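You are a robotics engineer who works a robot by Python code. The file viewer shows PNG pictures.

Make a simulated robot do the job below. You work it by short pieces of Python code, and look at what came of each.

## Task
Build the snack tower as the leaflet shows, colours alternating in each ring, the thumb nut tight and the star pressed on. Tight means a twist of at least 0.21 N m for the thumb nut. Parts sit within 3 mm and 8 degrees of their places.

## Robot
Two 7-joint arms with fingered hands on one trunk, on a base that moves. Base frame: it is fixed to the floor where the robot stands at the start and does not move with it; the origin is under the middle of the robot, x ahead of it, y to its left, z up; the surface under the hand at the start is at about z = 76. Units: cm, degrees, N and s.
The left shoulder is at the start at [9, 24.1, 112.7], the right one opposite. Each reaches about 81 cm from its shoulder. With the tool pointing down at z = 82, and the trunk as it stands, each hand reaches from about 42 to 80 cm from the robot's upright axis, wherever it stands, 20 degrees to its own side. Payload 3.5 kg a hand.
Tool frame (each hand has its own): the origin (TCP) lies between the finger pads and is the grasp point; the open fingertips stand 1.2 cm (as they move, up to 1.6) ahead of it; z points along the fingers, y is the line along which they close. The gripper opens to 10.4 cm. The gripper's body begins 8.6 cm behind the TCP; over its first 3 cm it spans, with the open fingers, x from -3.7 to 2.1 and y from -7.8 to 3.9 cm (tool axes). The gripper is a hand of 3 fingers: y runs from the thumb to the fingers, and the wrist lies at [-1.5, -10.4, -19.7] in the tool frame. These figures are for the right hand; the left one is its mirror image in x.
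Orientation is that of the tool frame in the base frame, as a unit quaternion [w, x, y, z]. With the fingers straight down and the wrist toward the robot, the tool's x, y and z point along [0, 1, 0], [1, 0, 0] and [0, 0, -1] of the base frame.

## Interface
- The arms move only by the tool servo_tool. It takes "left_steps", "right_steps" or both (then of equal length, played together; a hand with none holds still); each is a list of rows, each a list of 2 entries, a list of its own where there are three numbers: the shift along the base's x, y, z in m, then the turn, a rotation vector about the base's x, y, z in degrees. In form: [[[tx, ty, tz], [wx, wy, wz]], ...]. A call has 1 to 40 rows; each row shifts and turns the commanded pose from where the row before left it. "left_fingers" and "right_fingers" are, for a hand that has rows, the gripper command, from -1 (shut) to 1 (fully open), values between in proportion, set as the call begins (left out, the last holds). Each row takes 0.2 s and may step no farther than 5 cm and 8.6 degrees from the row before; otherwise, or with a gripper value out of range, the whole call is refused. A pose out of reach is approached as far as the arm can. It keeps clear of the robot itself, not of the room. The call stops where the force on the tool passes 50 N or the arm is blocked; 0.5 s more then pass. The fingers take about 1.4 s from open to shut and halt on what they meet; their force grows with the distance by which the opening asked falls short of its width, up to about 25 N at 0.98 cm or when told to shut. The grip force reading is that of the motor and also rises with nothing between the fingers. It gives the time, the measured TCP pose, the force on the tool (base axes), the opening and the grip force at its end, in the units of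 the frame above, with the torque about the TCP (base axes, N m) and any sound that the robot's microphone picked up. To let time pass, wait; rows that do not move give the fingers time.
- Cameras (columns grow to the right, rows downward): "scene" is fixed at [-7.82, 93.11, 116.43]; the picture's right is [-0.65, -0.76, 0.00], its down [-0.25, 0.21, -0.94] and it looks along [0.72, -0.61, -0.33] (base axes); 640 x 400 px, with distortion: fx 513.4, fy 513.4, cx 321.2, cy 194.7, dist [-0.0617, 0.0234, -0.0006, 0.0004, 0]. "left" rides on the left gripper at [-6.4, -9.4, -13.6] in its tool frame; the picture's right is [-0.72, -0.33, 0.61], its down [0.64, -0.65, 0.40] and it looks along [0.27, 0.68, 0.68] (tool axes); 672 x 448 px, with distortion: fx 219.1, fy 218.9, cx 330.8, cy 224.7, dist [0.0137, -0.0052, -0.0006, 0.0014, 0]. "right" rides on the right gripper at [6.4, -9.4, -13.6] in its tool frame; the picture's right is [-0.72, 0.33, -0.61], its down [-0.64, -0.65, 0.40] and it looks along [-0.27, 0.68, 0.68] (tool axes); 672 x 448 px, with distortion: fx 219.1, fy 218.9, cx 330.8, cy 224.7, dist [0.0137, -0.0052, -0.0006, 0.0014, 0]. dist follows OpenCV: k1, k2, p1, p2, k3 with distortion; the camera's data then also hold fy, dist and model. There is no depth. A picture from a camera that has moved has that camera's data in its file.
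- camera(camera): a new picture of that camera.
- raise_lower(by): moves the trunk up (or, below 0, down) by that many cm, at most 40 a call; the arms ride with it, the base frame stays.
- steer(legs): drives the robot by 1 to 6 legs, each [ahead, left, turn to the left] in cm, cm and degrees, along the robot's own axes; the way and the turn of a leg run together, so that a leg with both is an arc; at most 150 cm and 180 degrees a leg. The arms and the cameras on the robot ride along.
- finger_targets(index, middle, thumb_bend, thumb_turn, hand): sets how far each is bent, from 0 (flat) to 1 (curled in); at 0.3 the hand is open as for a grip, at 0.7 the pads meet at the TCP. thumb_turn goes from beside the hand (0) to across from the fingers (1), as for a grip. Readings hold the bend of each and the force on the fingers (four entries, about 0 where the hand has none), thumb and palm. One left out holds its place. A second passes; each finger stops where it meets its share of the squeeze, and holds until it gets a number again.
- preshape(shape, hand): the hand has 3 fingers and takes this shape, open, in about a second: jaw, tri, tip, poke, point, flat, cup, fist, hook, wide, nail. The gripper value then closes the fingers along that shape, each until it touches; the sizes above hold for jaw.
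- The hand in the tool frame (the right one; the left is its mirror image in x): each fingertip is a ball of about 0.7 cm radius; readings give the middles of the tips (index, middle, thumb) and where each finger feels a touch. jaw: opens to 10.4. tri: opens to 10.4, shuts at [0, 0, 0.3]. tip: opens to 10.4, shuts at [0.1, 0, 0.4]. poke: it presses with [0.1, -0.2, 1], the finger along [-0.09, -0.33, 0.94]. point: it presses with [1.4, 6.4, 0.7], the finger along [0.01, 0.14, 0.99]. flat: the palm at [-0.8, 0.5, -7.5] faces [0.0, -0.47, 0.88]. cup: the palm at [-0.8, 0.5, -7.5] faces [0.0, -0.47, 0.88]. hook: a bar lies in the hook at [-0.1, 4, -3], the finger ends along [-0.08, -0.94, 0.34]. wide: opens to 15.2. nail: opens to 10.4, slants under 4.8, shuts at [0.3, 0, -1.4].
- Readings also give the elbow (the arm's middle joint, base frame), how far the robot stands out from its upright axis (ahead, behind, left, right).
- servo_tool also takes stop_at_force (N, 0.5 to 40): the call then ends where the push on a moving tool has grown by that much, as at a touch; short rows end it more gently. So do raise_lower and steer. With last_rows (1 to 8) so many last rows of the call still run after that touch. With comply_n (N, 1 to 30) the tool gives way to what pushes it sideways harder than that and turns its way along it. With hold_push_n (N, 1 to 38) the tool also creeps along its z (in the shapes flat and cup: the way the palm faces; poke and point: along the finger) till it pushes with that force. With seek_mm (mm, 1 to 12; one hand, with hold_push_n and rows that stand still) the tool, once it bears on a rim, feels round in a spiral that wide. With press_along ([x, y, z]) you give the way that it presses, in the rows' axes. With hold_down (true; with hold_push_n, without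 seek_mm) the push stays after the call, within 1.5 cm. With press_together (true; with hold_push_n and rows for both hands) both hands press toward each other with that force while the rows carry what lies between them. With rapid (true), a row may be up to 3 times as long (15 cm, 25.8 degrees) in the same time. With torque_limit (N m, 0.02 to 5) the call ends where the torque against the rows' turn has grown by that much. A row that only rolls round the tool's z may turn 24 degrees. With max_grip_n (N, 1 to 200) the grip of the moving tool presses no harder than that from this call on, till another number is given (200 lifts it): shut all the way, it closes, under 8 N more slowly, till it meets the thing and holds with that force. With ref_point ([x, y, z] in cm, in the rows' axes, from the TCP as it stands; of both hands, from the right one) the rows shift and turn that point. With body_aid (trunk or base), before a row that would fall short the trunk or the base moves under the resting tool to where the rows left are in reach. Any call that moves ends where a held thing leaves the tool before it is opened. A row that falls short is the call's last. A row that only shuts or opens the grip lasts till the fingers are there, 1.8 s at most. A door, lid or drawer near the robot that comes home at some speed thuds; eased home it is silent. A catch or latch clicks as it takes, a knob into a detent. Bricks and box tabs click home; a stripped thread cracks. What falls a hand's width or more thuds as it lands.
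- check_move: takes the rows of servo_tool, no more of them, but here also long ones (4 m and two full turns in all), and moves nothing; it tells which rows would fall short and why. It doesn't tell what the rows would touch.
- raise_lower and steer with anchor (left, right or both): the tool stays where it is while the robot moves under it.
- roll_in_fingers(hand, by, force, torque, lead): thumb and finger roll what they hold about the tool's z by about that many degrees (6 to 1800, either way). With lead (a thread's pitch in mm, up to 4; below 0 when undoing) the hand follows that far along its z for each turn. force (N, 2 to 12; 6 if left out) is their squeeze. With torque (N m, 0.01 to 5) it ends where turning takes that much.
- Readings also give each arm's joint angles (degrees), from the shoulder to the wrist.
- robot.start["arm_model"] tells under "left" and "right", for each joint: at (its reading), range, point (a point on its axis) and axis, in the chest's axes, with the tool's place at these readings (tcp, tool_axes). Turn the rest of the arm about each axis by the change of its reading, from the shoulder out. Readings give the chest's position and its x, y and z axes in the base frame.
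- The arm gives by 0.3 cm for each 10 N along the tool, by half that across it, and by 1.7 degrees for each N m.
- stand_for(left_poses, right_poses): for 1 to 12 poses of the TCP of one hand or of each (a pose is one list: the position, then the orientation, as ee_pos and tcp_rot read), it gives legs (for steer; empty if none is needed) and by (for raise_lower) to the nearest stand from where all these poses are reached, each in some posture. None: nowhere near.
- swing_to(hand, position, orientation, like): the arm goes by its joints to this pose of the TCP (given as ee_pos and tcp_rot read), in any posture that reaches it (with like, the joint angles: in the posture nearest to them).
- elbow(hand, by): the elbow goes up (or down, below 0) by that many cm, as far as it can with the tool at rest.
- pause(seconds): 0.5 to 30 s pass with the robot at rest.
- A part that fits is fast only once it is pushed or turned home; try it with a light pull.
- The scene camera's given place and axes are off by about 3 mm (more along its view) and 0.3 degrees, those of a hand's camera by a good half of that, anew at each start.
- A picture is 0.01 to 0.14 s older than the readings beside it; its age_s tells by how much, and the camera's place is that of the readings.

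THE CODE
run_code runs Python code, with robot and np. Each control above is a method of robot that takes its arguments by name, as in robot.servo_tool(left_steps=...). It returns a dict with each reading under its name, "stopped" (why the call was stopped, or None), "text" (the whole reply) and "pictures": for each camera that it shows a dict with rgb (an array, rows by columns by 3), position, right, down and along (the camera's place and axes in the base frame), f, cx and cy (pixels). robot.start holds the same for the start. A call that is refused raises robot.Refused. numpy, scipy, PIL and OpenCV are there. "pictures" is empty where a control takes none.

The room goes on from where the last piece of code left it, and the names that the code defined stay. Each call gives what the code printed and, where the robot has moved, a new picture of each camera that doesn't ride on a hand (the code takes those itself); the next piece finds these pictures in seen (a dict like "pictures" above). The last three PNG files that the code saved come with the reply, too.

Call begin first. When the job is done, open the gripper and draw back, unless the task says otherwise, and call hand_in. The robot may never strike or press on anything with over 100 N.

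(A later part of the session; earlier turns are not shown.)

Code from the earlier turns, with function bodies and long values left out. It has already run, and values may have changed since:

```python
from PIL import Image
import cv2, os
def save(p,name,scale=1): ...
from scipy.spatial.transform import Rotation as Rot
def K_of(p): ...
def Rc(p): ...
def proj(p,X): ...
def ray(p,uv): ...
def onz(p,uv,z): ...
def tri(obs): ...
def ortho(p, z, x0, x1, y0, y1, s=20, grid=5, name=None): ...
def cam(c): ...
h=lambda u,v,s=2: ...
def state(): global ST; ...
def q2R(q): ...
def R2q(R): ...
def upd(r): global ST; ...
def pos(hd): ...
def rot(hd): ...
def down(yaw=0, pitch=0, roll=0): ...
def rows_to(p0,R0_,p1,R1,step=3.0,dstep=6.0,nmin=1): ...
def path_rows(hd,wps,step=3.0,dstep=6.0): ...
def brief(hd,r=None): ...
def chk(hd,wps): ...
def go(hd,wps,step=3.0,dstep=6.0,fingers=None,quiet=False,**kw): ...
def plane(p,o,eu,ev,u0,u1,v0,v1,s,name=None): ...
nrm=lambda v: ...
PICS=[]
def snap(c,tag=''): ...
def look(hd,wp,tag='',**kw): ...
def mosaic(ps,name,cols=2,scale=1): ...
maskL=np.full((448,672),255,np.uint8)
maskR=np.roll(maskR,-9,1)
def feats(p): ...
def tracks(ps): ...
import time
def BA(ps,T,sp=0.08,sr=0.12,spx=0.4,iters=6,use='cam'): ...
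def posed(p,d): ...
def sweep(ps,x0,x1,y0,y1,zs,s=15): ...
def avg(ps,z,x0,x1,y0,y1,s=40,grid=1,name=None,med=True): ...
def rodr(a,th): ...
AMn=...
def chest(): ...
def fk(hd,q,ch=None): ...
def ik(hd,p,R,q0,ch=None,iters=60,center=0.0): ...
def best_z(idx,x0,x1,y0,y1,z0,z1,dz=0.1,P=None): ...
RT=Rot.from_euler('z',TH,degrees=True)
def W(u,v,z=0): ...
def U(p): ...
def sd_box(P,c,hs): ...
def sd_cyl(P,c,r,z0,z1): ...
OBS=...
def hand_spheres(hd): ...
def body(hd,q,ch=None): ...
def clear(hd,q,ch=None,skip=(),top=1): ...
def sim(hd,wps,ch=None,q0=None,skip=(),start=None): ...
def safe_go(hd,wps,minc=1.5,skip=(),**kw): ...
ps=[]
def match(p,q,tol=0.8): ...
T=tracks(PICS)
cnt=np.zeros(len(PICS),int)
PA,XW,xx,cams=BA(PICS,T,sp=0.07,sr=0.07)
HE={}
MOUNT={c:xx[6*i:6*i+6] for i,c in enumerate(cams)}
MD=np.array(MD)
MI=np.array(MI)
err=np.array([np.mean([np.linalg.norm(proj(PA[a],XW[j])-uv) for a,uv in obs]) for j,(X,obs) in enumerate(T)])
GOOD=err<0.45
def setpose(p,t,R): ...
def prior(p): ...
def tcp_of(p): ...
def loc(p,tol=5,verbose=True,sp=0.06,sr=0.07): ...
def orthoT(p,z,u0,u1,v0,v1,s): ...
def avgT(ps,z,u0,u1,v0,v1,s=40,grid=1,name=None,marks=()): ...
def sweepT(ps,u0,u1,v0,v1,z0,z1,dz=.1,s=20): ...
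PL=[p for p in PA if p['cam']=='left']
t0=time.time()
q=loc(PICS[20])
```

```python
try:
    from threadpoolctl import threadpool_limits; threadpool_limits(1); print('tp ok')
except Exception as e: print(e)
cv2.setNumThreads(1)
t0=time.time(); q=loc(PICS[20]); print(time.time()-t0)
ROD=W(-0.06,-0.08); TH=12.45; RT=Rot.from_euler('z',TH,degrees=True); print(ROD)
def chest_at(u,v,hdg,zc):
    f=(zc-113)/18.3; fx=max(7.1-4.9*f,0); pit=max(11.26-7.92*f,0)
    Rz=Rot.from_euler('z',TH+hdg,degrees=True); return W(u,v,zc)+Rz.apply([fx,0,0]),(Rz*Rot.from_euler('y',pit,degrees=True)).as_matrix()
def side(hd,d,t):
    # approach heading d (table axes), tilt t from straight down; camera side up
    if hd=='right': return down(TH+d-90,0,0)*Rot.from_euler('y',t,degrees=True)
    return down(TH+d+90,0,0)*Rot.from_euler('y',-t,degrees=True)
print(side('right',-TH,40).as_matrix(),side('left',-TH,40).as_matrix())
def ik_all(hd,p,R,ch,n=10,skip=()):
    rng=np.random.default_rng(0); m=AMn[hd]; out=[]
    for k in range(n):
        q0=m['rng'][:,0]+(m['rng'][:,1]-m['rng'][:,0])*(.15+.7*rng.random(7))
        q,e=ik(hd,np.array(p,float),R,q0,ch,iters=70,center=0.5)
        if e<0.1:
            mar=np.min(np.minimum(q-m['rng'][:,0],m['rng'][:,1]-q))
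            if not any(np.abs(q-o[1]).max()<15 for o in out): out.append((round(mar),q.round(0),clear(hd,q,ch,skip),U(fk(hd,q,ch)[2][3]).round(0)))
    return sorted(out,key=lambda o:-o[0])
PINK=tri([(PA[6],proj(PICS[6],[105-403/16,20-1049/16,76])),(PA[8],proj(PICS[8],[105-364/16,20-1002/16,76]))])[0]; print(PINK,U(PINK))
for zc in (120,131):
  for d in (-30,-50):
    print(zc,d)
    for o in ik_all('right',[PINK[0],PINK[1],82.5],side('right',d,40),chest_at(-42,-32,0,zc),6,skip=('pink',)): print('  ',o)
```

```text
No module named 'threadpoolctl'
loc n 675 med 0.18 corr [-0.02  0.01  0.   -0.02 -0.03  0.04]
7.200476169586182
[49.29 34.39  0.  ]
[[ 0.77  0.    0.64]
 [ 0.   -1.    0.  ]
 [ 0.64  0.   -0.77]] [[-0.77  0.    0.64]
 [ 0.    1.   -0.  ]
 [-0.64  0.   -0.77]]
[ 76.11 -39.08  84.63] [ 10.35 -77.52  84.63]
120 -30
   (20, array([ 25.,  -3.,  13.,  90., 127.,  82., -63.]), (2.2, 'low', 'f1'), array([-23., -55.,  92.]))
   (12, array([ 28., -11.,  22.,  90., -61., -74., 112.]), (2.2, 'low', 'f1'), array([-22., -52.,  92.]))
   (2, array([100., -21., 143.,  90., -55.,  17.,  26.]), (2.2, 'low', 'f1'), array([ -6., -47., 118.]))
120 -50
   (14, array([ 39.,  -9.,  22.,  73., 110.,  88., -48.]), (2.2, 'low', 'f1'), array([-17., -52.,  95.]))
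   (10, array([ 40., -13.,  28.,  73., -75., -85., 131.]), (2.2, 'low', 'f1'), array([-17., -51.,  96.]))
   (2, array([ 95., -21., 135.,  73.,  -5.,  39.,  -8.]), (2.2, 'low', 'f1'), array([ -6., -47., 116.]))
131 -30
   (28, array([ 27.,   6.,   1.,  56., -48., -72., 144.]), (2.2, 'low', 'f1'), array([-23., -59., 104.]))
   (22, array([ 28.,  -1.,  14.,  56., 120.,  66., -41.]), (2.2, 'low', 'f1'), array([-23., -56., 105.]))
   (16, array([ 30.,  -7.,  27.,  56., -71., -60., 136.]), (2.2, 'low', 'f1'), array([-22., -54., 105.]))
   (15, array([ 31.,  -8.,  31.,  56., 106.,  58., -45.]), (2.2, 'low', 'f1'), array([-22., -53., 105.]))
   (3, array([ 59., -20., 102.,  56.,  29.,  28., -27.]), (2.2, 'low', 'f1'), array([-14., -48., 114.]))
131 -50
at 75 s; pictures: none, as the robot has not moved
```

```python
def baseT():
    x,y,hh=ST['robot x, y, heading']; u=U([x,y,0]); return np.array([u[0],u[1],hh-TH])
def drive(u,v,hdg=0,**kw):
    x,y,hh=ST['robot x, y, heading']; tgt=W(u,v); dh=TH+hdg-hh
    legs=[]
    if abs(dh)>0.8: legs.append([0,0,float(dh)]); hh=TH+hdg
    d=Rot.from_euler('z',-hh,degrees=True).apply([tgt[0]-x,tgt[1]-y,0])
    if np.linalg.norm(d)>0.5: legs.append([float(d[0]),float(d[1]),0])
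    r=upd(robot.steer(legs=legs,**kw)); print('base',baseT(),r['stopped'],ST['stands out']); return r
def bT(hd):
    s=ST; R=(RT.inv()*rot(hd)).as_matrix()
    print(hd,'T',U(pos(hd)),'yaw %.1f'%np.degrees(np.arctan2(R[1,1],R[0,1])),'z',R[:,2].round(3),'F',s[hd+'_force'],'gap',s[hd+'_finger_gap'],'gf',s[hd+'_gripper_force'],'J',np.round(s[hd+'_joint angles']),'elb',U(s[hd+'_elbow']).round(0),'stop:',s['stopped'])
brief=bT
drive(-41,-33,0)
bT('left');bT('right')
print(chk('right',[(W(-2,-58,104),side('right',-35,40))])); print(sim('right',[(W(-2,-58,104),side('right',-35,40))]))
```

```text
base [-40.58 -33.    -0.05] None [54.9, 24.0, 61.3, 29.9]
left T [ -5.52  21.98 111.92] yaw -0.2 z [-0. -0. -1.] F [-0.5, 0.2, 0.4] gap 10.39 gf 0.0 J [ -7. 140. -48. 109.  48.  20.  76.] elb [-31.  12. 153.] stop: None
right T [  9.24 -31.07 106.06] yaw -55.2 z [-0.05  0.07 -1.  ] F [-0.9, 0.6, -0.2] gap 10.35 gf 0.1 J [  86.   -7.  -89.   67.   57. -108.  125.] elb [ -7. -51. 128.] stop: None
right hand would fall short: row 4, 5, 6, 7, 8, 9 (row 4: joint 6, 7 at its end (1 is at the shoulder); short by 1.7 cm and 5.0 degrees; the last pose is in reach with the trunk moved by -5.0 cm; with body_aid the robot looks for a place from which the rows are in reach)
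right fingertips at the last pose, as now bent (base frame): [[58.2, -28.3, 104.1], [57.0, -27.9, 102.9], [62.2, -17.3, 103.8]]
((-1.0, 'side', 'elbow'), np.float64(12.02), array([  10.,  -20.,  -18.,  116.,  -80., -113.,  115.]))
at 77 s; pictures: scene
```

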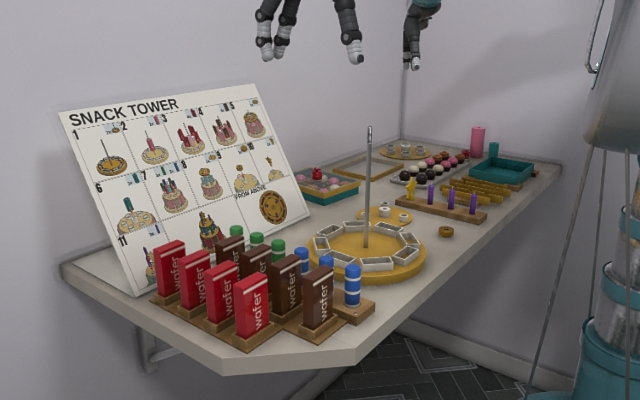

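```python
cands=[[(W(10,-45,100),side('right',10,30)),(W(10,-60,97),side('right',-15,40)),(W(7,-73,94),side('right',-30,40))],
       [(W(12,-40,98),side('right',20,40)),(W(12,-58,96),side('right',-10,40)),(W(8,-72,94),side('right',-30,40))]]
for c in cands:
    print(chk('right',c).split('\n')[0]); 
    for k in range(1,4): print(sim('right',c[:k]))
```

```text
right hand would fall short: row 8 (row 8: joint 6, 7 at its end (1 is at the shoulder); short by 1.9 cm and 4.0 degrees; another posture of the arm reaches the last pose; with body_aid the robot looks for a place from which the rows are in reach)
((12.6, 'side', 'elbow'), np.float64(0.0), array([  75.,   17.,  -97.,   98.,   35., -110.,  170.]))
((5.3, 'side', 'elbow'), np.float64(1.24), array([  52.,   32.,  -74.,   98.,   10., -113.,  170.]))
((1.4, 'side', 'elbow'), np.float64(1.24), array([  39.,   40.,  -58.,   94.,    5., -113.,  170.]))
every row is in reach
((14.5, 'side', 'elbow'), np.float64(0.0), array([  71.,   14., -100.,   95.,   19., -101.,  170.]))
((7.3, 'side', 'elbow'), np.float64(0.0), array([  55.,   28.,  -78.,   93.,   11., -111.,  170.]))
((2.4, 'side', 'elbow'), np.float64(0.01), array([  41.,   38.,  -59.,   92.,    5., -113.,  170.]))
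at 77 s; pictures: scene
```

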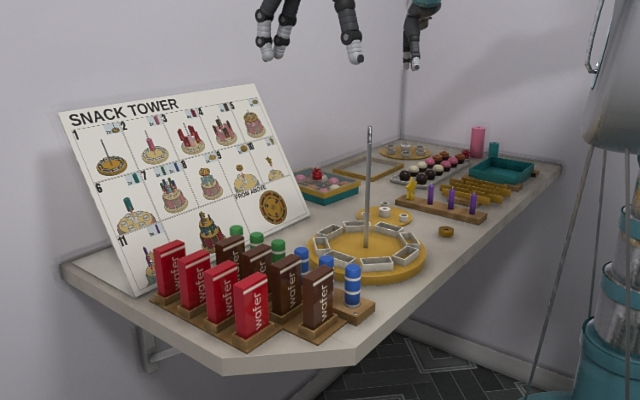

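```python
tp=(W(12,-48,102),side('right',5,40))
for o in ik_all('right',tp[0],tp[1],chest(),10): print(o)
for q0 in ([27,6,1,56,-48,-72,144],[28,-1,14,56,120,66,-41]):
    g=(np.array([PINK[0],PINK[1],82.5]),side('right',-30,40)); q,e=ik('right',g[0],g[1],q0); print(q,e)
    print(sim('right',[(W(8,-72,94),None),tp],q0=q,start=g,skip=('pink',)))
```

```text
(12, array([  88.,   18., -113.,  100., -138.,  103.,    8.]), (12.1, 'side', 'elbow'), array([ -8., -64., 128.]))
(9, array([ 20., -14., -23., 100., 127.,  93., -73.]), (19.4, 'side', 'sh'), array([-26., -49., 104.]))
(5, array([  95.,   15., -121.,  100.,   48.,  -98., -167.]), (13.6, 'side', 'elbow'), array([ -7., -62., 131.]))
(2, array([ 17., -21., -17., 100., -60., -86., 102.]), (19.4, 'side', 'sh'), array([-27., -46., 105.]))
[ 24.62   5.15   0.4   58.36 -48.78 -72.99 144.19] 0.0004127638900534471
((4.1, 'side', 'f1'), np.float64(0.0), array([ 21., -11., -25., 100., -51., -95., 108.]))
[ 25.53  -1.98  13.94  58.39 119.62  66.7  -40.62] 0.0003915202288633583
((4.1, 'side', 'f1'), np.float64(0.01), array([ 17., -21., -17., 100., 120.,  86., -78.]))
at 77 s; pictures: none, as the robot has not moved
```

```python
def swing(hd,p,R,like=None):
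    a=dict(hand=hd,position=[float(v) for v in p],orientation=R2q(R))
    if like is not None: a['like']=[float(v) for v in like]
    r=upd(robot.swing_to(**a)); bT(hd); return r
def swing_clear(hd,q1,n=20,skip=()):
    q0=np.array(ST[hd+'_joint angles']); w=(99,); P=[]
    for f in np.linspace(0,1,n):
        q=q0+(q1-q0)*f; w=min(w,clear(hd,q,skip=skip)); P.append(U(fk(hd,q)[0]))
    P=np.array(P); return w,P.min(0),P.max(0)
tp=(W(14,-55,102),side('right',-5,40))
q,e=ik('right',tp[0],tp[1],[25,-5,-10,85,-50,-88,120]); print(q,e,swing_clear('right',q))
if e<.1 and swing_clear('right',q)[0][0]>4: swing('right',*tp,like=q)
```

```text
[ 25.11  -9.77 -16.51  95.99 -52.01 -95.05 110.37] 0.00011673452954954633 ((19.4, 'side', 'sh'), array([  9.09, -55.  , 102.  ]), array([ 17.5 , -24.91, 107.73]))
right T [ 13.96 -54.97 102.1 ] yaw -95.0 z [ 0.64 -0.05 -0.76] F [0.1, -0.1, -0.8] gap 10.36 gf 0.1 J [  29.    0.  -27.   96.  -41. -103.  119.] elb [-22. -56. 105.] stop: None
at 80 s; pictures: scene
```

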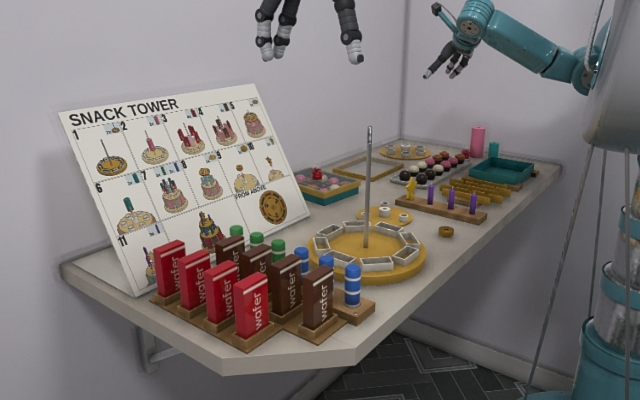

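```python
fv=lambda gap:float(np.clip(gap/10.4*2-1,-1,1))
def sn(hd,L=False):
    upd(robot.pause(seconds=.5)); p=snap(hd); return loc(p) if L else prior(p)
safe_go('right',(W(10,-64,94),side('right',-20,40)),fingers=fv(6.2)); A1=sn('right')
safe_go('right',(W(5,-72,92),side('right',-35,40))); A2=sn('right')
mosaic([A1,A2],'a.png',cols=1,scale=1.7); print(ST['right_fingertips'])
```

```text
right T [ 10.17 -64.11  94.05] yaw -109.9 z [ 0.6  -0.22 -0.77] F [0.0, 0.1, -0.3] gap 6.23 gf 0.1 J [ 20.   4. -19.  91. -44. -99. 131.] elb [-25. -58. 103.] stop: None
   clr (13.6, 'pink', 'f1') pred (13.6, 'pink', 'f1')
right T [  4.93 -72.12  91.82] yaw -125.0 z [ 0.53 -0.36 -0.77] F [0.2, -0.1, -0.2] gap 6.24 gf 0.0 J [  15.    8.  -11.   93.  -44. -102.  138.] elb [-28. -60. 103.] stop: None
   clr (8.8, 'side', 'f1') pred (8.8, 'side', 'f1')
[[0.59, 3.77, 0.42], [-1.11, 3.79, 0.39], [0.05, -3.78, 0.33]]
at 84 s; pictures: scene, a.png
```

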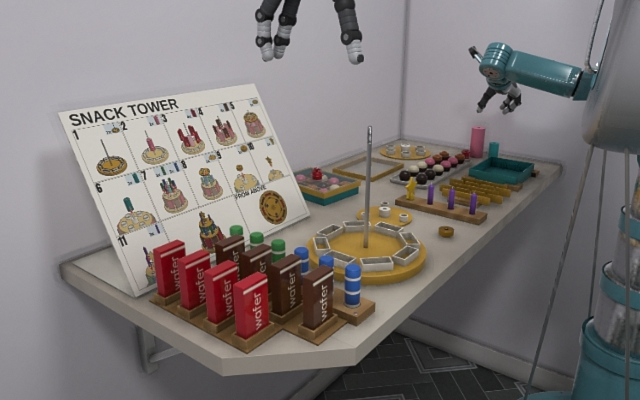

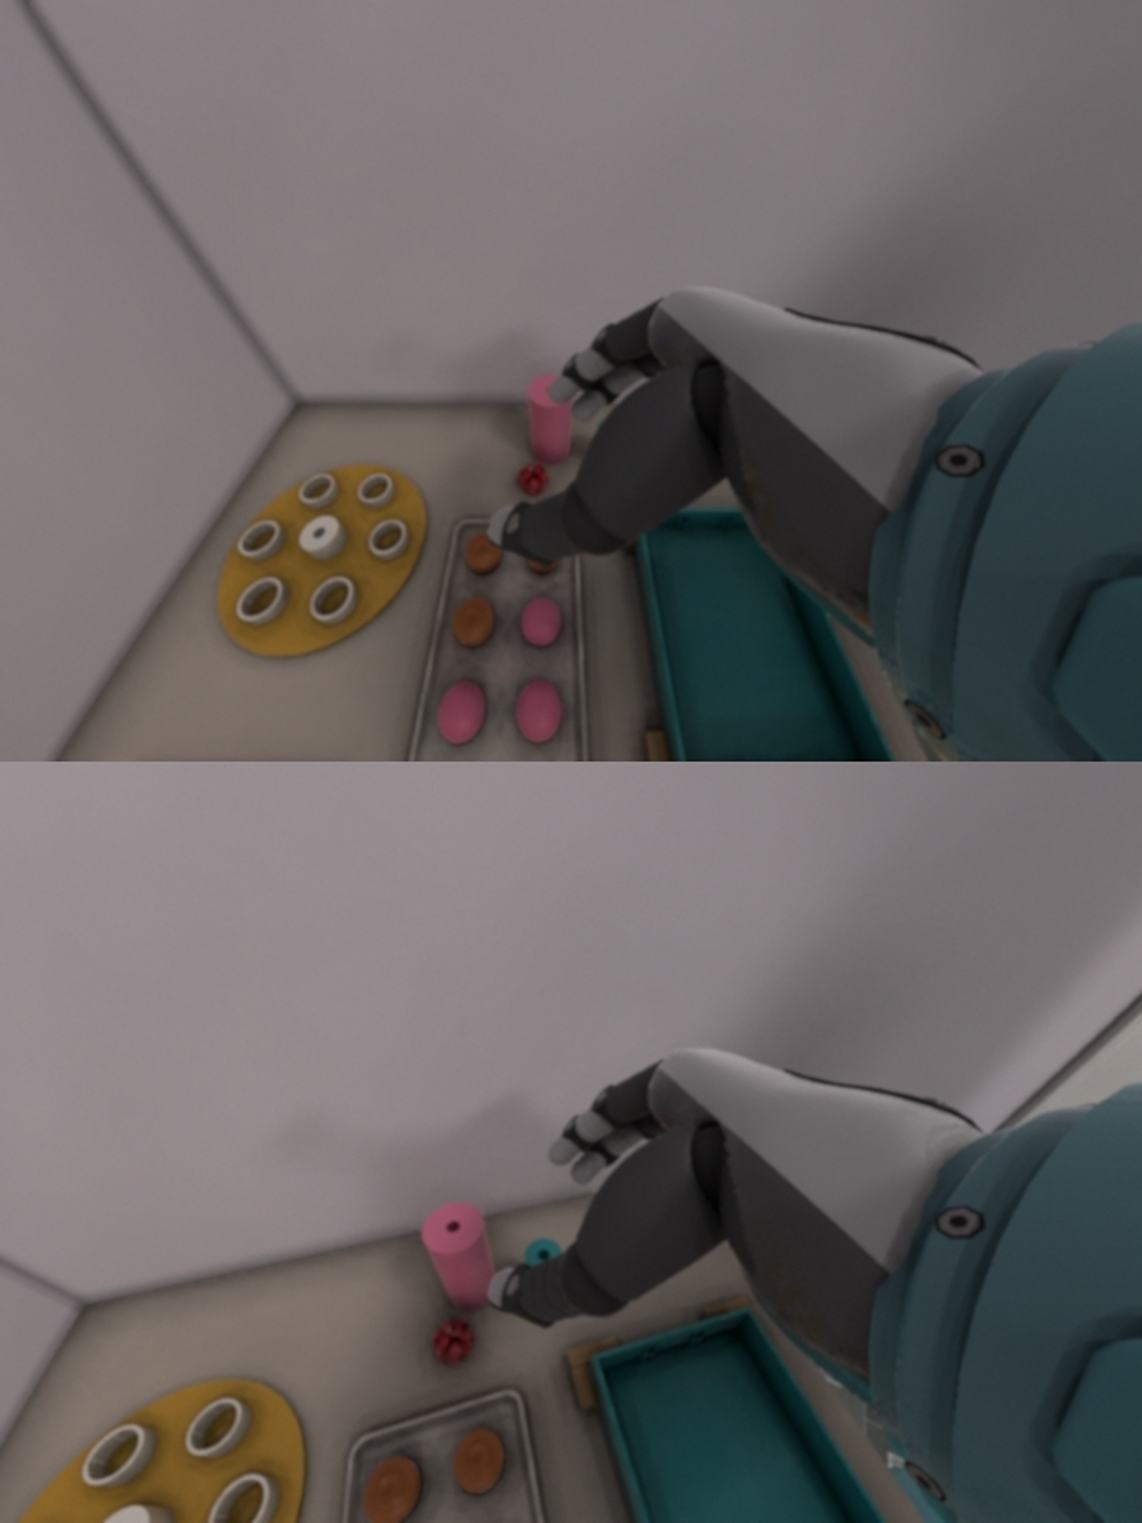

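```python
def circ(c,r,n=48,ax=None):
    a=np.linspace(0,2*np.pi,n); P=np.c_[r*np.cos(a),r*np.sin(a),0*a]
    if ax is not None: P=Rot.align_vectors([ax],[[0,0,1]])[0].apply(P)
    return np.array(c)+P
def crop(p,X,half=40,s=8,curves=(),pts=(),name=None,gain=1.0):
    c=proj(p,X) if len(X)==3 else np.array(X,float); c=np.round(c).astype(int)
    M=np.array([[s,0,(half-c[0]+.5)*s-.5],[0,s,(half-c[1]+.5)*s-.5]],float)
    im=cv2.warpAffine(p['rgb'],M,(2*half*s,2*half*s),flags=cv2.INTER_CUBIC)
    if gain!=1: im=np.clip(im*gain,0,255).astype(np.uint8)
    f=lambda Y:np.round((proj(p,np.atleast_2d(Y))@M[:,:2].T+M[:,2])*16).astype(np.int32)
    for cv in curves: cv2.polylines(im,[f(cv)],False,(0,255,0),1,cv2.LINE_AA,4)
    for Y in pts: cv2.circle(im,tuple(int(v) for v in f(Y)[0]),24,(0,255,255),-1,cv2.LINE_AA,4)
    for k in range((c[0]-half)//10*10+10,c[0]+half,10): x=int(k*s+M[0,2]); cv2.line(im,(x,0),(x,6),(255,255,0)); cv2.putText(im,str(k),(x-12,18),0,.35,(255,255,0))
    for k in range((c[1]-half)//10*10+10,c[1]+half,10): y=int(k*s+M[1,2]); cv2.line(im,(0,y),(6,y),(255,255,0)); cv2.putText(im,str(k),(8,y+4),0,.35,(255,255,0))
    if name: Image.fromarray(im).save(name)
    return im
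def blob(p,X,r=4,dark=True):
    c=proj(p,X) if len(X)==3 else np.array(X,float); g=p['rgb'].astype(float).sum(2)
    for it in range(4):
        x0,y0=np.round(c).astype(int); ys,xs=np.mgrid[y0-r-1:y0+r+2,x0-r-1:x0+r+2]; w=g[ys,xs]; d=np.hypot(xs-c[0],ys-c[1]); m=d<=r
        if not dark: w=-w
        lo=w[m].min(); hi=np.median(w[m&(d>r-1.2)]); ww=np.clip((lo+0.7*(hi-lo))-w,0,None)*m
        c=np.array([(ww*xs).sum(),(ww*ys).sum()])/ww.sum()
    return c
TEAL=tri([(PA[6],proj(PICS[6],[105-537/16,20-992/16,76])),(PA[8],proj(PICS[8],[105-517/16,20-965/16,76]))])[0]
MID=tri([(PA[6],proj(PICS[6],[105-174/16,20-735/16,76])),(PA[8],proj(PICS[8],[105-166/16,20-720/16,76]))])[0]
PINK,e=tri([(p,blob(p,PINK,4)) for p in (PA[6],PA[8],A2)]); print(U(PINK),e)
TEAL,e=tri([(p,blob(p,TEAL,3)) for p in (PA[6],PA[8],A2)]); print(U(TEAL),e)
MID,e=tri([(p,blob(p,MID,3)) for p in (PA[6],PA[8],A1)]); print(U(MID),e)
zt=75.72; zz=lambda P,z:np.array([P[0],P[1],z])
mosaic([crop(A2,PINK-[0,0,3],55,6,[circ(PINK,1.9),circ(PINK,.45),circ(zz(PINK,zt),1.9),circ(TEAL,1.3)],gain=1.4),crop(A1,MID,66,5,[circ(MID,1.25),circ(zz(MID,zt+.4),7.9)],gain=1.4)],'a.png')
```

```text
[ 10.14 -77.26  84.93] [array([0.3, 0.2]), array([-0.4,  0. ]), array([-0.7, -0.1])]
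[  4.43 -75.56  81.49] [array([0.2, 0.3]), array([-0.3, -0.1]), array([-0.6, -0.2])]
[ 28.66 -67.26  78.64] [array([0. , 0.1]), array([-0.,  0.]), array([-0.3, -0.1])]
at 84 s; pictures: a.png
```

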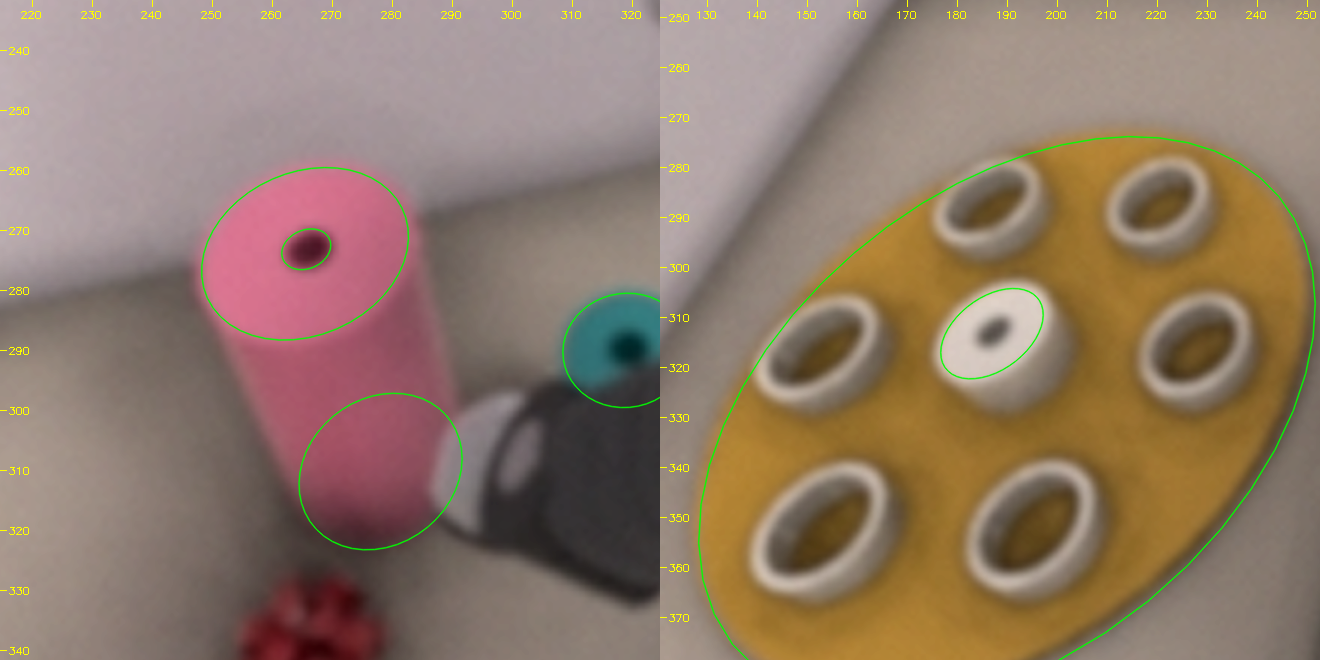

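```python
Rg=side('right',-35,40); zdir=Rg.apply([0,0,1]); hdir=nrm([zdir[0],zdir[1],0])
G=zz(PINK,82.7)-0.1*hdir
safe_go('right',(G-5*zdir,Rg),skip=('pink',)); A3=sn('right')
X,e=tri([(p,blob(p,PINK,4)) for p in (PA[6],PA[8],A2,A3)]); print(U(X),e)
print(U(onz(A3,blob(A3,PINK,4),84.75)),U(onz(A2,blob(A2,PINK,4),84.75)))
crop(A3,PINK-[0,0,3],70,6,[circ(PINK,2.0),circ(PINK,.45),circ(zz(PINK,zt),2.0),circ(TEAL,1.3)],gain=1.4,name='a.png');
```

```text
right T [  7.36 -75.39  86.92] yaw -125.1 z [ 0.53 -0.37 -0.76] F [-0.2, -0.5, -0.7] gap 6.24 gf 0.0 J [ 20.   9. -10.  76. -41. -91. 145.] elb [-26. -61. 103.] stop: None
   clr (5.5, 'side', 'f1') pred (5.4, 'side', 'f1')
[ 10.08 -77.18  85.04] [array([0.4, 0.3]), array([-0.5, -0.1]), array([-0.4, -0.2]), array([-0.7, -0. ])]
[ 10.03 -77.37  84.75] [ 10.08 -77.35  84.75]
at 85 s; pictures: scene, a.png
```

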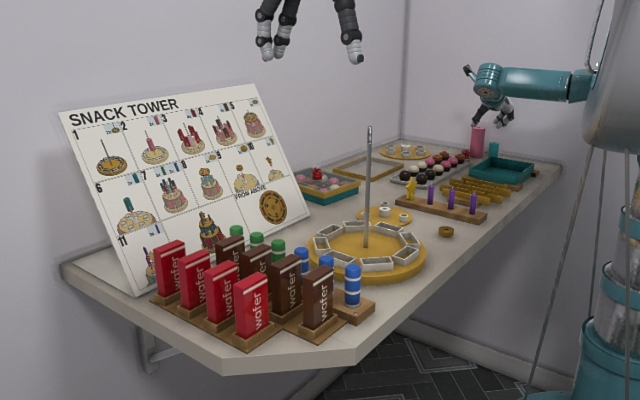

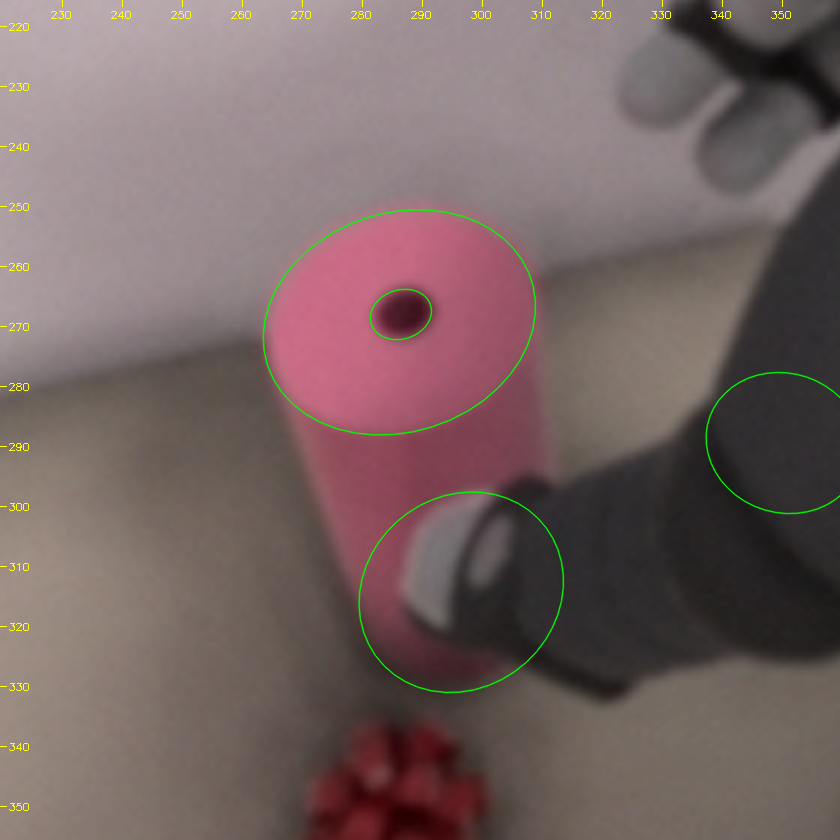

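```python
PINK=W(10.08,-77.3,84.85); G=zz(PINK,82.8)-0.1*hdir
go('right',(G,Rg),step=1.0,stop_at_force=4)
def still(n): return [[[0,0,0],[0,0,0]]]*n
def grip(hd,gap,n=3,maxn=None):
    a={hd+'_steps':still(n),hd+'_fingers':-1.0 if gap is None else fv(gap)}
    if maxn is not None: a['max_grip_n']=maxn
    r=upd(robot.servo_tool(**a)); return r
def fing(hd):
    print({k[len(hd)+1:]:v for k,v in ST.items() if k.startswith(hd) and any(w in k for w in ('finger','touch','gripper','bend','force','torque'))})
if not ST['stopped']:
    grip('right',4.8); fing('right')
    r=grip('right',None,n=6,maxn=7); print(r['text'])
    A4=sn('right'); crop(A4,PINK-[0,0,3],70,6,[circ(PINK,2.0),circ(PINK,.45),circ(zz(PINK,zt),2.0)],gain=1.4,name='a.png');
```

```text
right T [ 10.12 -77.2   82.45] yaw -125.0 z [ 0.53 -0.37 -0.77] F [0.5, -0.1, 0.1] gap 6.24 gf 0.1 J [ 28.   9.  -9.  55. -41. -80. 152.] elb [-22. -61. 105.] stop: None
{'force': [0.5, -0.3, -0.1], 'mean force': [-0.05, -0.09, -0.04], 'ft_torque': [-0.01, 0.01, -0.04], 'finger_gap': 4.74, 'gripper_force': 0.2, 'bend': [0.52, 0.51, 0.51, 1.0], 'finger forces': [0.1, 0.1, 0.0, 0.0, 0.0, 0.0], 'fingertips': [[0.57, 3.19, 0.42], [-1.06, 3.11, 0.45], [-0.04, -3.22, 0.3]]}
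time_s: 91.4
left_ee_pos: [39.14, 54.67, 111.93]
left_tcp_rot: [0.001, 0.628, 0.779, -0.002]
left_force: [0.3, -1.1, 0.7]
left_mean force: [0.24, 0.03, 0.07]
left_ft_torque: [-0.03, 0.01, 0.0]
left_finger_gap: 10.39
left_gripper_force: 0.0
left_shape: jaw
left_bend: [0.3, 0.3, 0.3, 0.97]
left_finger forces: [0.0, 0.1, 0.0, 0.1, 0.0, 0.1]
left_fingertips: [[-0.61, 5.78, 0.32], [1.06, 5.85, 0.44], [-0.03, -5.93, 0.17]]
left_joint angles: [-7.0, 140.3, -48.1, 108.7, 47.5, 20.6, 76.5]
left_elbow: [16.68, 39.51, 152.81]
right_ee_pos: [75.81, -38.83, 82.47]
right_tcp_rot: [0.066, 0.922, -0.185, 0.335]
right_force: [-0.1, 1.3, 1.1]
right_mean force: [-0.05, 0.14, 0.26]
right_ft_torque: [0.03, -0.02, 0.01]
right_finger_gap: 3.19
right_gripper_force: 6.5
right_shape: jaw
right_bend: [0.58, 0.58, 0.57, 1.0]
right_finger forces: [4.1, 2.3, 0.1, 0.0, 6.4, 0.0]
right_fingertips: [[0.66, 2.33, 0.4], [-1.09, 2.24, 0.44], [0.06, -2.49, 0.3]]
right_touch: [[0.61, 1.76, 0.32], [-1.12, 1.8, 0.42], [0.02, -1.9, 0.38]]
right_joint angles: [27.6, 8.8, -9.4, 54.7, -41.0, -80.3, 152.0]
right_elbow: [41.14, -30.16, 105.12]
right joints allow a turn about the tool's z of: [200.0, -360.0]
trunk travel left (down, up): [-40.9, 34.5]
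robot x, y, heading: [16.82, -6.6, 12.4]
stands out: [55.2, 24.0, 61.4, 47.9]
chest position: [18.51, -6.19, 131.4]
chest axes: [[0.9754, 0.2128, -0.0572], [-0.2131, 0.977, 0.0], [0.0559, 0.0122, 0.9984]]
at 92 s; pictures: scene, a.png
```

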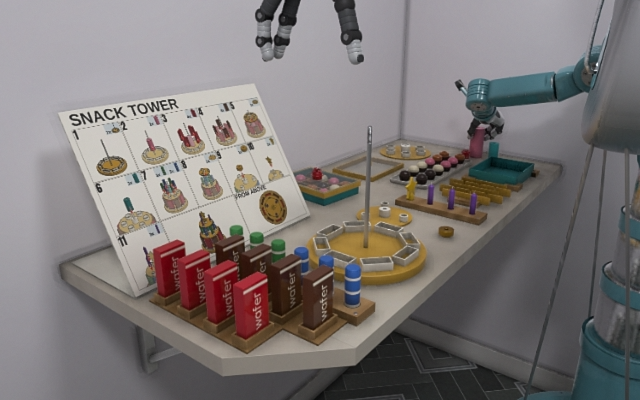

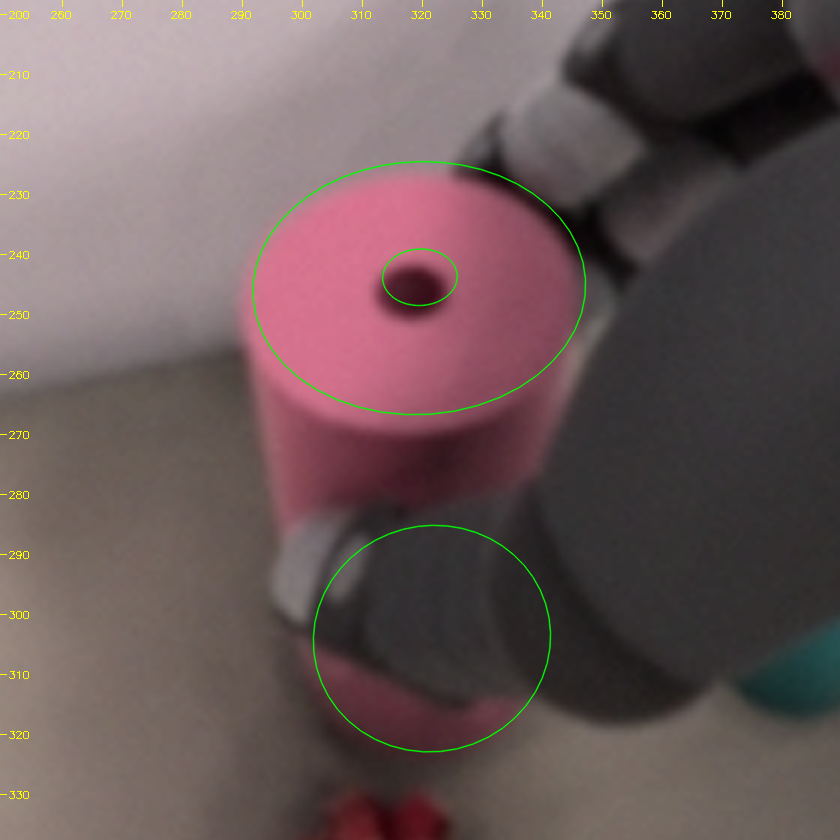

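```python
OBS.pop('pink'); OBS['teal']=lambda P:sd_cyl(P,[4.4,-75.6],1.4,76,81.5)
go('right',(pos('right')+[0,0,3],None),step=0.8); upd(robot.pause(seconds=1)); fing('right')
safe_go('right',(pos('right')+[0,0,8],None),step=2)
safe_go('right',(W(14,-60,98),side('right',-10,40)),step=2,dstep=4)
A5=sn('right'); fing('right')
crop(A5,[318,270],70,6,gain=1.4,name='a.png');
```

```text
right T [  9.97 -77.29  85.51] yaw -125.1 z [ 0.53 -0.37 -0.77] F [0.2, -0.3, -1.0] gap 3.18 gf 7.0 J [ 26.  10.  -8.  64. -40. -85. 147.] elb [-23. -62. 105.] stop: None
{'force': [0.7, 0.1, -0.5], 'mean force': [0.11, 0.14, -0.09], 'ft_torque': [0.0, 0.0, -0.03], 'finger_gap': 3.18, 'gripper_force': 6.9, 'bend': [0.58, 0.58, 0.57, 1.0], 'finger forces': [4.1, 2.3, 0.0, 0.1, 6.2, 0.0], 'fingertips': [[0.66, 2.33, 0.4], [-1.09, 2.24, 0.44], [0.06, -2.49, 0.3]], 'touch': [[0.56, 1.86, 0.34], [-1.06, 1.62, 0.46], [-0.08, -1.88, 0.3]]}
right T [  9.94 -77.27  93.4 ] yaw -125.2 z [ 0.53 -0.37 -0.77] F [0.9, -0.5, -0.3] gap 3.17 gf 7.1 J [ 25.  12.  -8.  81. -38. -97. 135.] elb [-23. -63. 105.] stop: None
   clr (3.5, 'side', 'f1') pred (3.5, 'side', 'f1')
right T [ 14.02 -60.26  98.16] yaw -99.9 z [ 0.63 -0.12 -0.77] F [-0.2, 0.1, -1.4] gap 3.17 gf 7.1 J [ 26.   4. -23.  92. -40. -99. 124.] elb [-23. -58. 105.] stop: None
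   clr (17.8, 'side', 'elbow') pred (5.8, 'side', 'f1')
{'force': [-0.4, -0.4, -0.5], 'mean force': [0.52, -0.06, -0.23], 'ft_torque': [-0.01, 0.01, -0.03], 'finger_gap': 3.17, 'gripper_force': 6.7, 'bend': [0.58, 0.58, 0.57, 1.0], 'finger forces': [4.1, 2.3, 0.1, 0.1, 6.3, 0.1], 'fingertips': [[0.66, 2.33, 0.4], [-1.09, 2.24, 0.44], [0.06, -2.49, 0.3]], 'touch': [[0.57, 1.74, 0.4], [-1.0, 1.71, 0.35], [0.02, -1.92, 0.29]]}
at 98 s; pictures: scene, a.png
```

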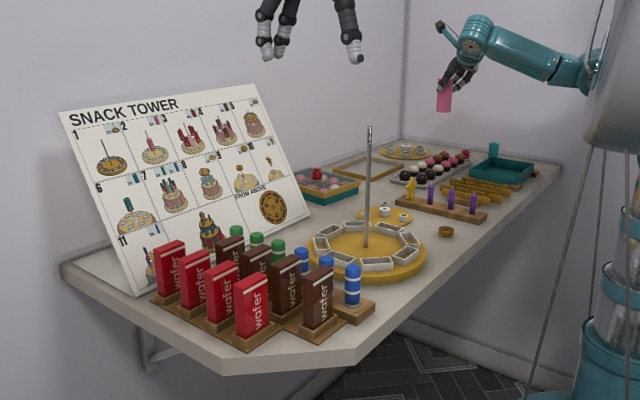

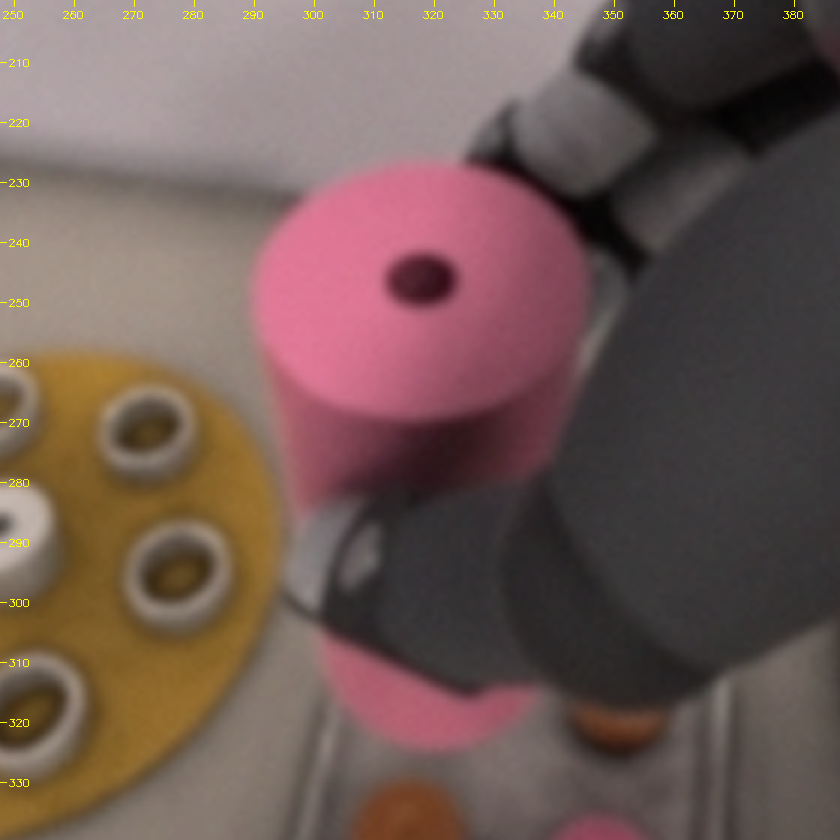

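```python
ims=[orthoT(PA[i],0,-130,60,-100,190,2.2) for i in (16,19,20,21,22,24)]
for im in ims:
    for u in range(-120,61,20):
        for v in range(-100,191,20): cv2.drawMarker(im,(int((190-v)*2.2),int((60-u)*2.2)),(255,0,0) if u==0 or v==0 else (0,255,255),cv2.MARKER_CROSS,4,1)
mosaic(ims,'a.png')
q0=ST['right_joint angles']
for (bu,bv,zc,d) in [(-52,24,131,0),(-50,18,131,10),(-52,18,125,10),(-52,14,125,20),(-54,26,125,0)]:
    ch=chest_at(bu,bv,0,zc); out=[]
    q=q0
    for z in (110,100,84.5):
        q,e=ik('right',W(0,0,z),side('right',d,40),q,ch,center=.3); out.append((q.round(0),round(e,2)))
    print(bu,bv,zc,d,out)
```

```text
-52 24 131 0 [(array([  27.,  -10.,  -14.,  115.,  -51., -103.,   90.]), np.float64(0.0)), (array([ 16.,  -7., -14., 107., -49., -90., 104.]), np.float64(0.0)), (array([ 12.,  -4., -15.,  81., -51., -71., 129.]), np.float64(0.0))]
-50 18 131 10 [(array([  23.,  -11.,  -22.,  120.,  -50., -104.,   88.]), np.float64(0.0)), (array([ 12.,  -7., -22., 112., -47., -90., 102.]), np.float64(0.0)), (array([  7.,  -3., -23.,  86., -50., -69., 126.]), np.float64(0.0))]
-52 18 125 10 [(array([  34.,  -16.,  -19.,  121.,  -53., -109.,   78.]), np.float64(0.0)), (array([ 21., -10., -21., 117., -49., -97.,  93.]), np.float64(0.0)), (array([ 11.,  -4., -23.,  97., -48., -77., 116.]), np.float64(0.0))]
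-52 14 125 20 [(array([  34.,  -15.,  -23.,  122.,  -46., -110.,   77.]), np.float64(0.0)), (array([ 20.,  -8., -25., 118., -42., -96.,  90.]), np.float64(0.0)), (array([ 10.,  -2., -27.,  98., -44., -74., 112.]), np.float64(0.0))]
-54 26 125 0 [(array([  38.,  -13.,   -8.,  117.,  -54., -107.,   79.]), np.float64(0.0)), (array([ 25.,  -8., -10., 113., -48., -96.,  93.]), np.float64(0.0)), (array([ 14.,  -3., -12.,  94., -47., -77., 117.]), np.float64(0.0))]
at 98 s; pictures: a.png
```

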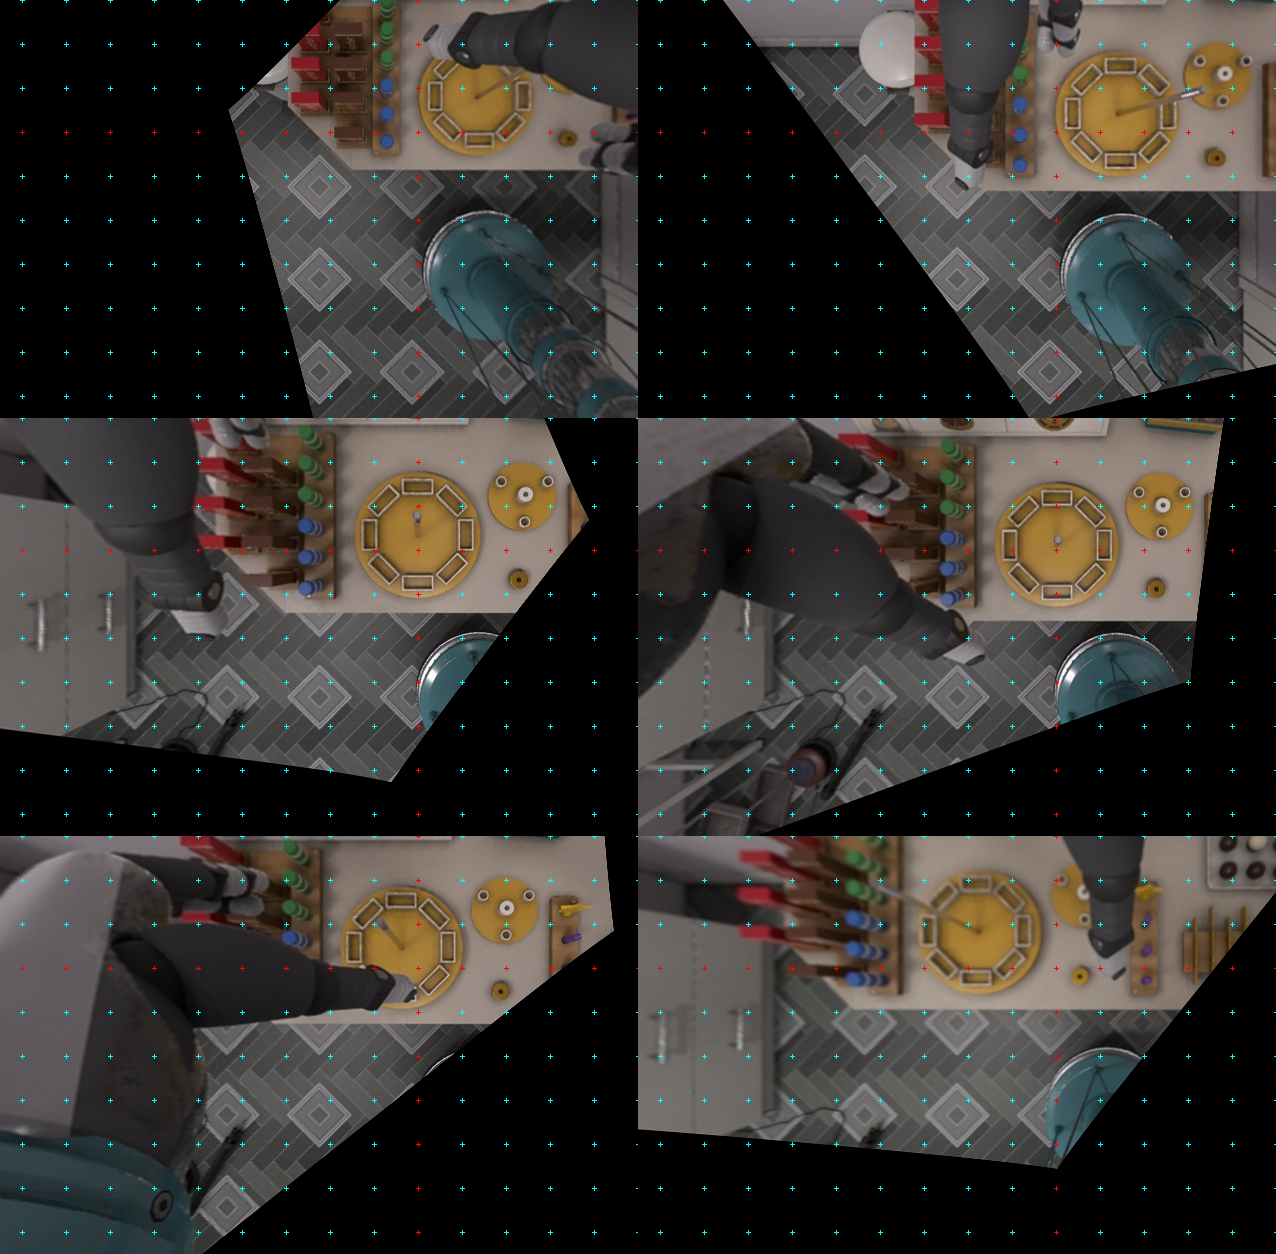

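```python
r=safe_go('right',(W(14,-59,110),side('right',5,40)),step=2,dstep=4)
if r and not r['stopped']:
    drive(-54,-20,0); drive(-54,20,0); bT('right'); bT('left'); fing('right')
```

```text
right T [ 14.   -58.82 110.07] yaw -84.9 z [ 0.64  0.06 -0.77] F [0.5, -0.5, -0.2] gap 3.17 gf 6.7 J [  33.    8.  -21.  112.  -30. -108.  101.] elb [-20. -60. 106.] stop: None
   clr (15.8, 'side', 'elbow') pred (15.5, 'side', 'elbow')
base [-54.73 -20.63  -0.25] None [56.9, 24.0, 61.3, 33.1]
base [-53.68  21.48  -0.05] None [56.8, 24.0, 61.4, 33.0]
right T [  1.18  -4.68 110.13] yaw -84.9 z [ 0.64  0.06 -0.77] F [0.8, 0.1, -0.4] gap 3.13 gf 7.1 J [  33.    8.  -21.  112.  -30. -108.  101.] elb [-33.  -6. 106.] stop: None
left T [-18.63  76.16 111.89] yaw -0.1 z [-0. -0. -1.] F [-0.1, 0.6, -0.4] gap 10.39 gf 0.2 J [ -7. 140. -48. 109.  48.  21.  76.] elb [-44.  66. 153.] stop: None
{'force': [0.8, 0.1, -0.4], 'mean force': [0.52, -0.06, -0.23], 'ft_torque': [-0.04, 0.0, 0.02], 'finger_gap': 3.13, 'gripper_force': 7.1, 'bend': [0.58, 0.58, 0.58, 1.0], 'finger forces': [4.1, 2.6, 0.0, 0.0, 6.7, 0.1], 'fingertips': [[0.45, 2.2, 0.42], [-1.09, 2.24, 0.44], [0.06, -2.49, 0.3]], 'touch': [[0.59, 1.72, 0.44], [-1.12, 1.72, 0.45], [-0.04, -1.9, 0.29]]}
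at 105 s; pictures: scene
```

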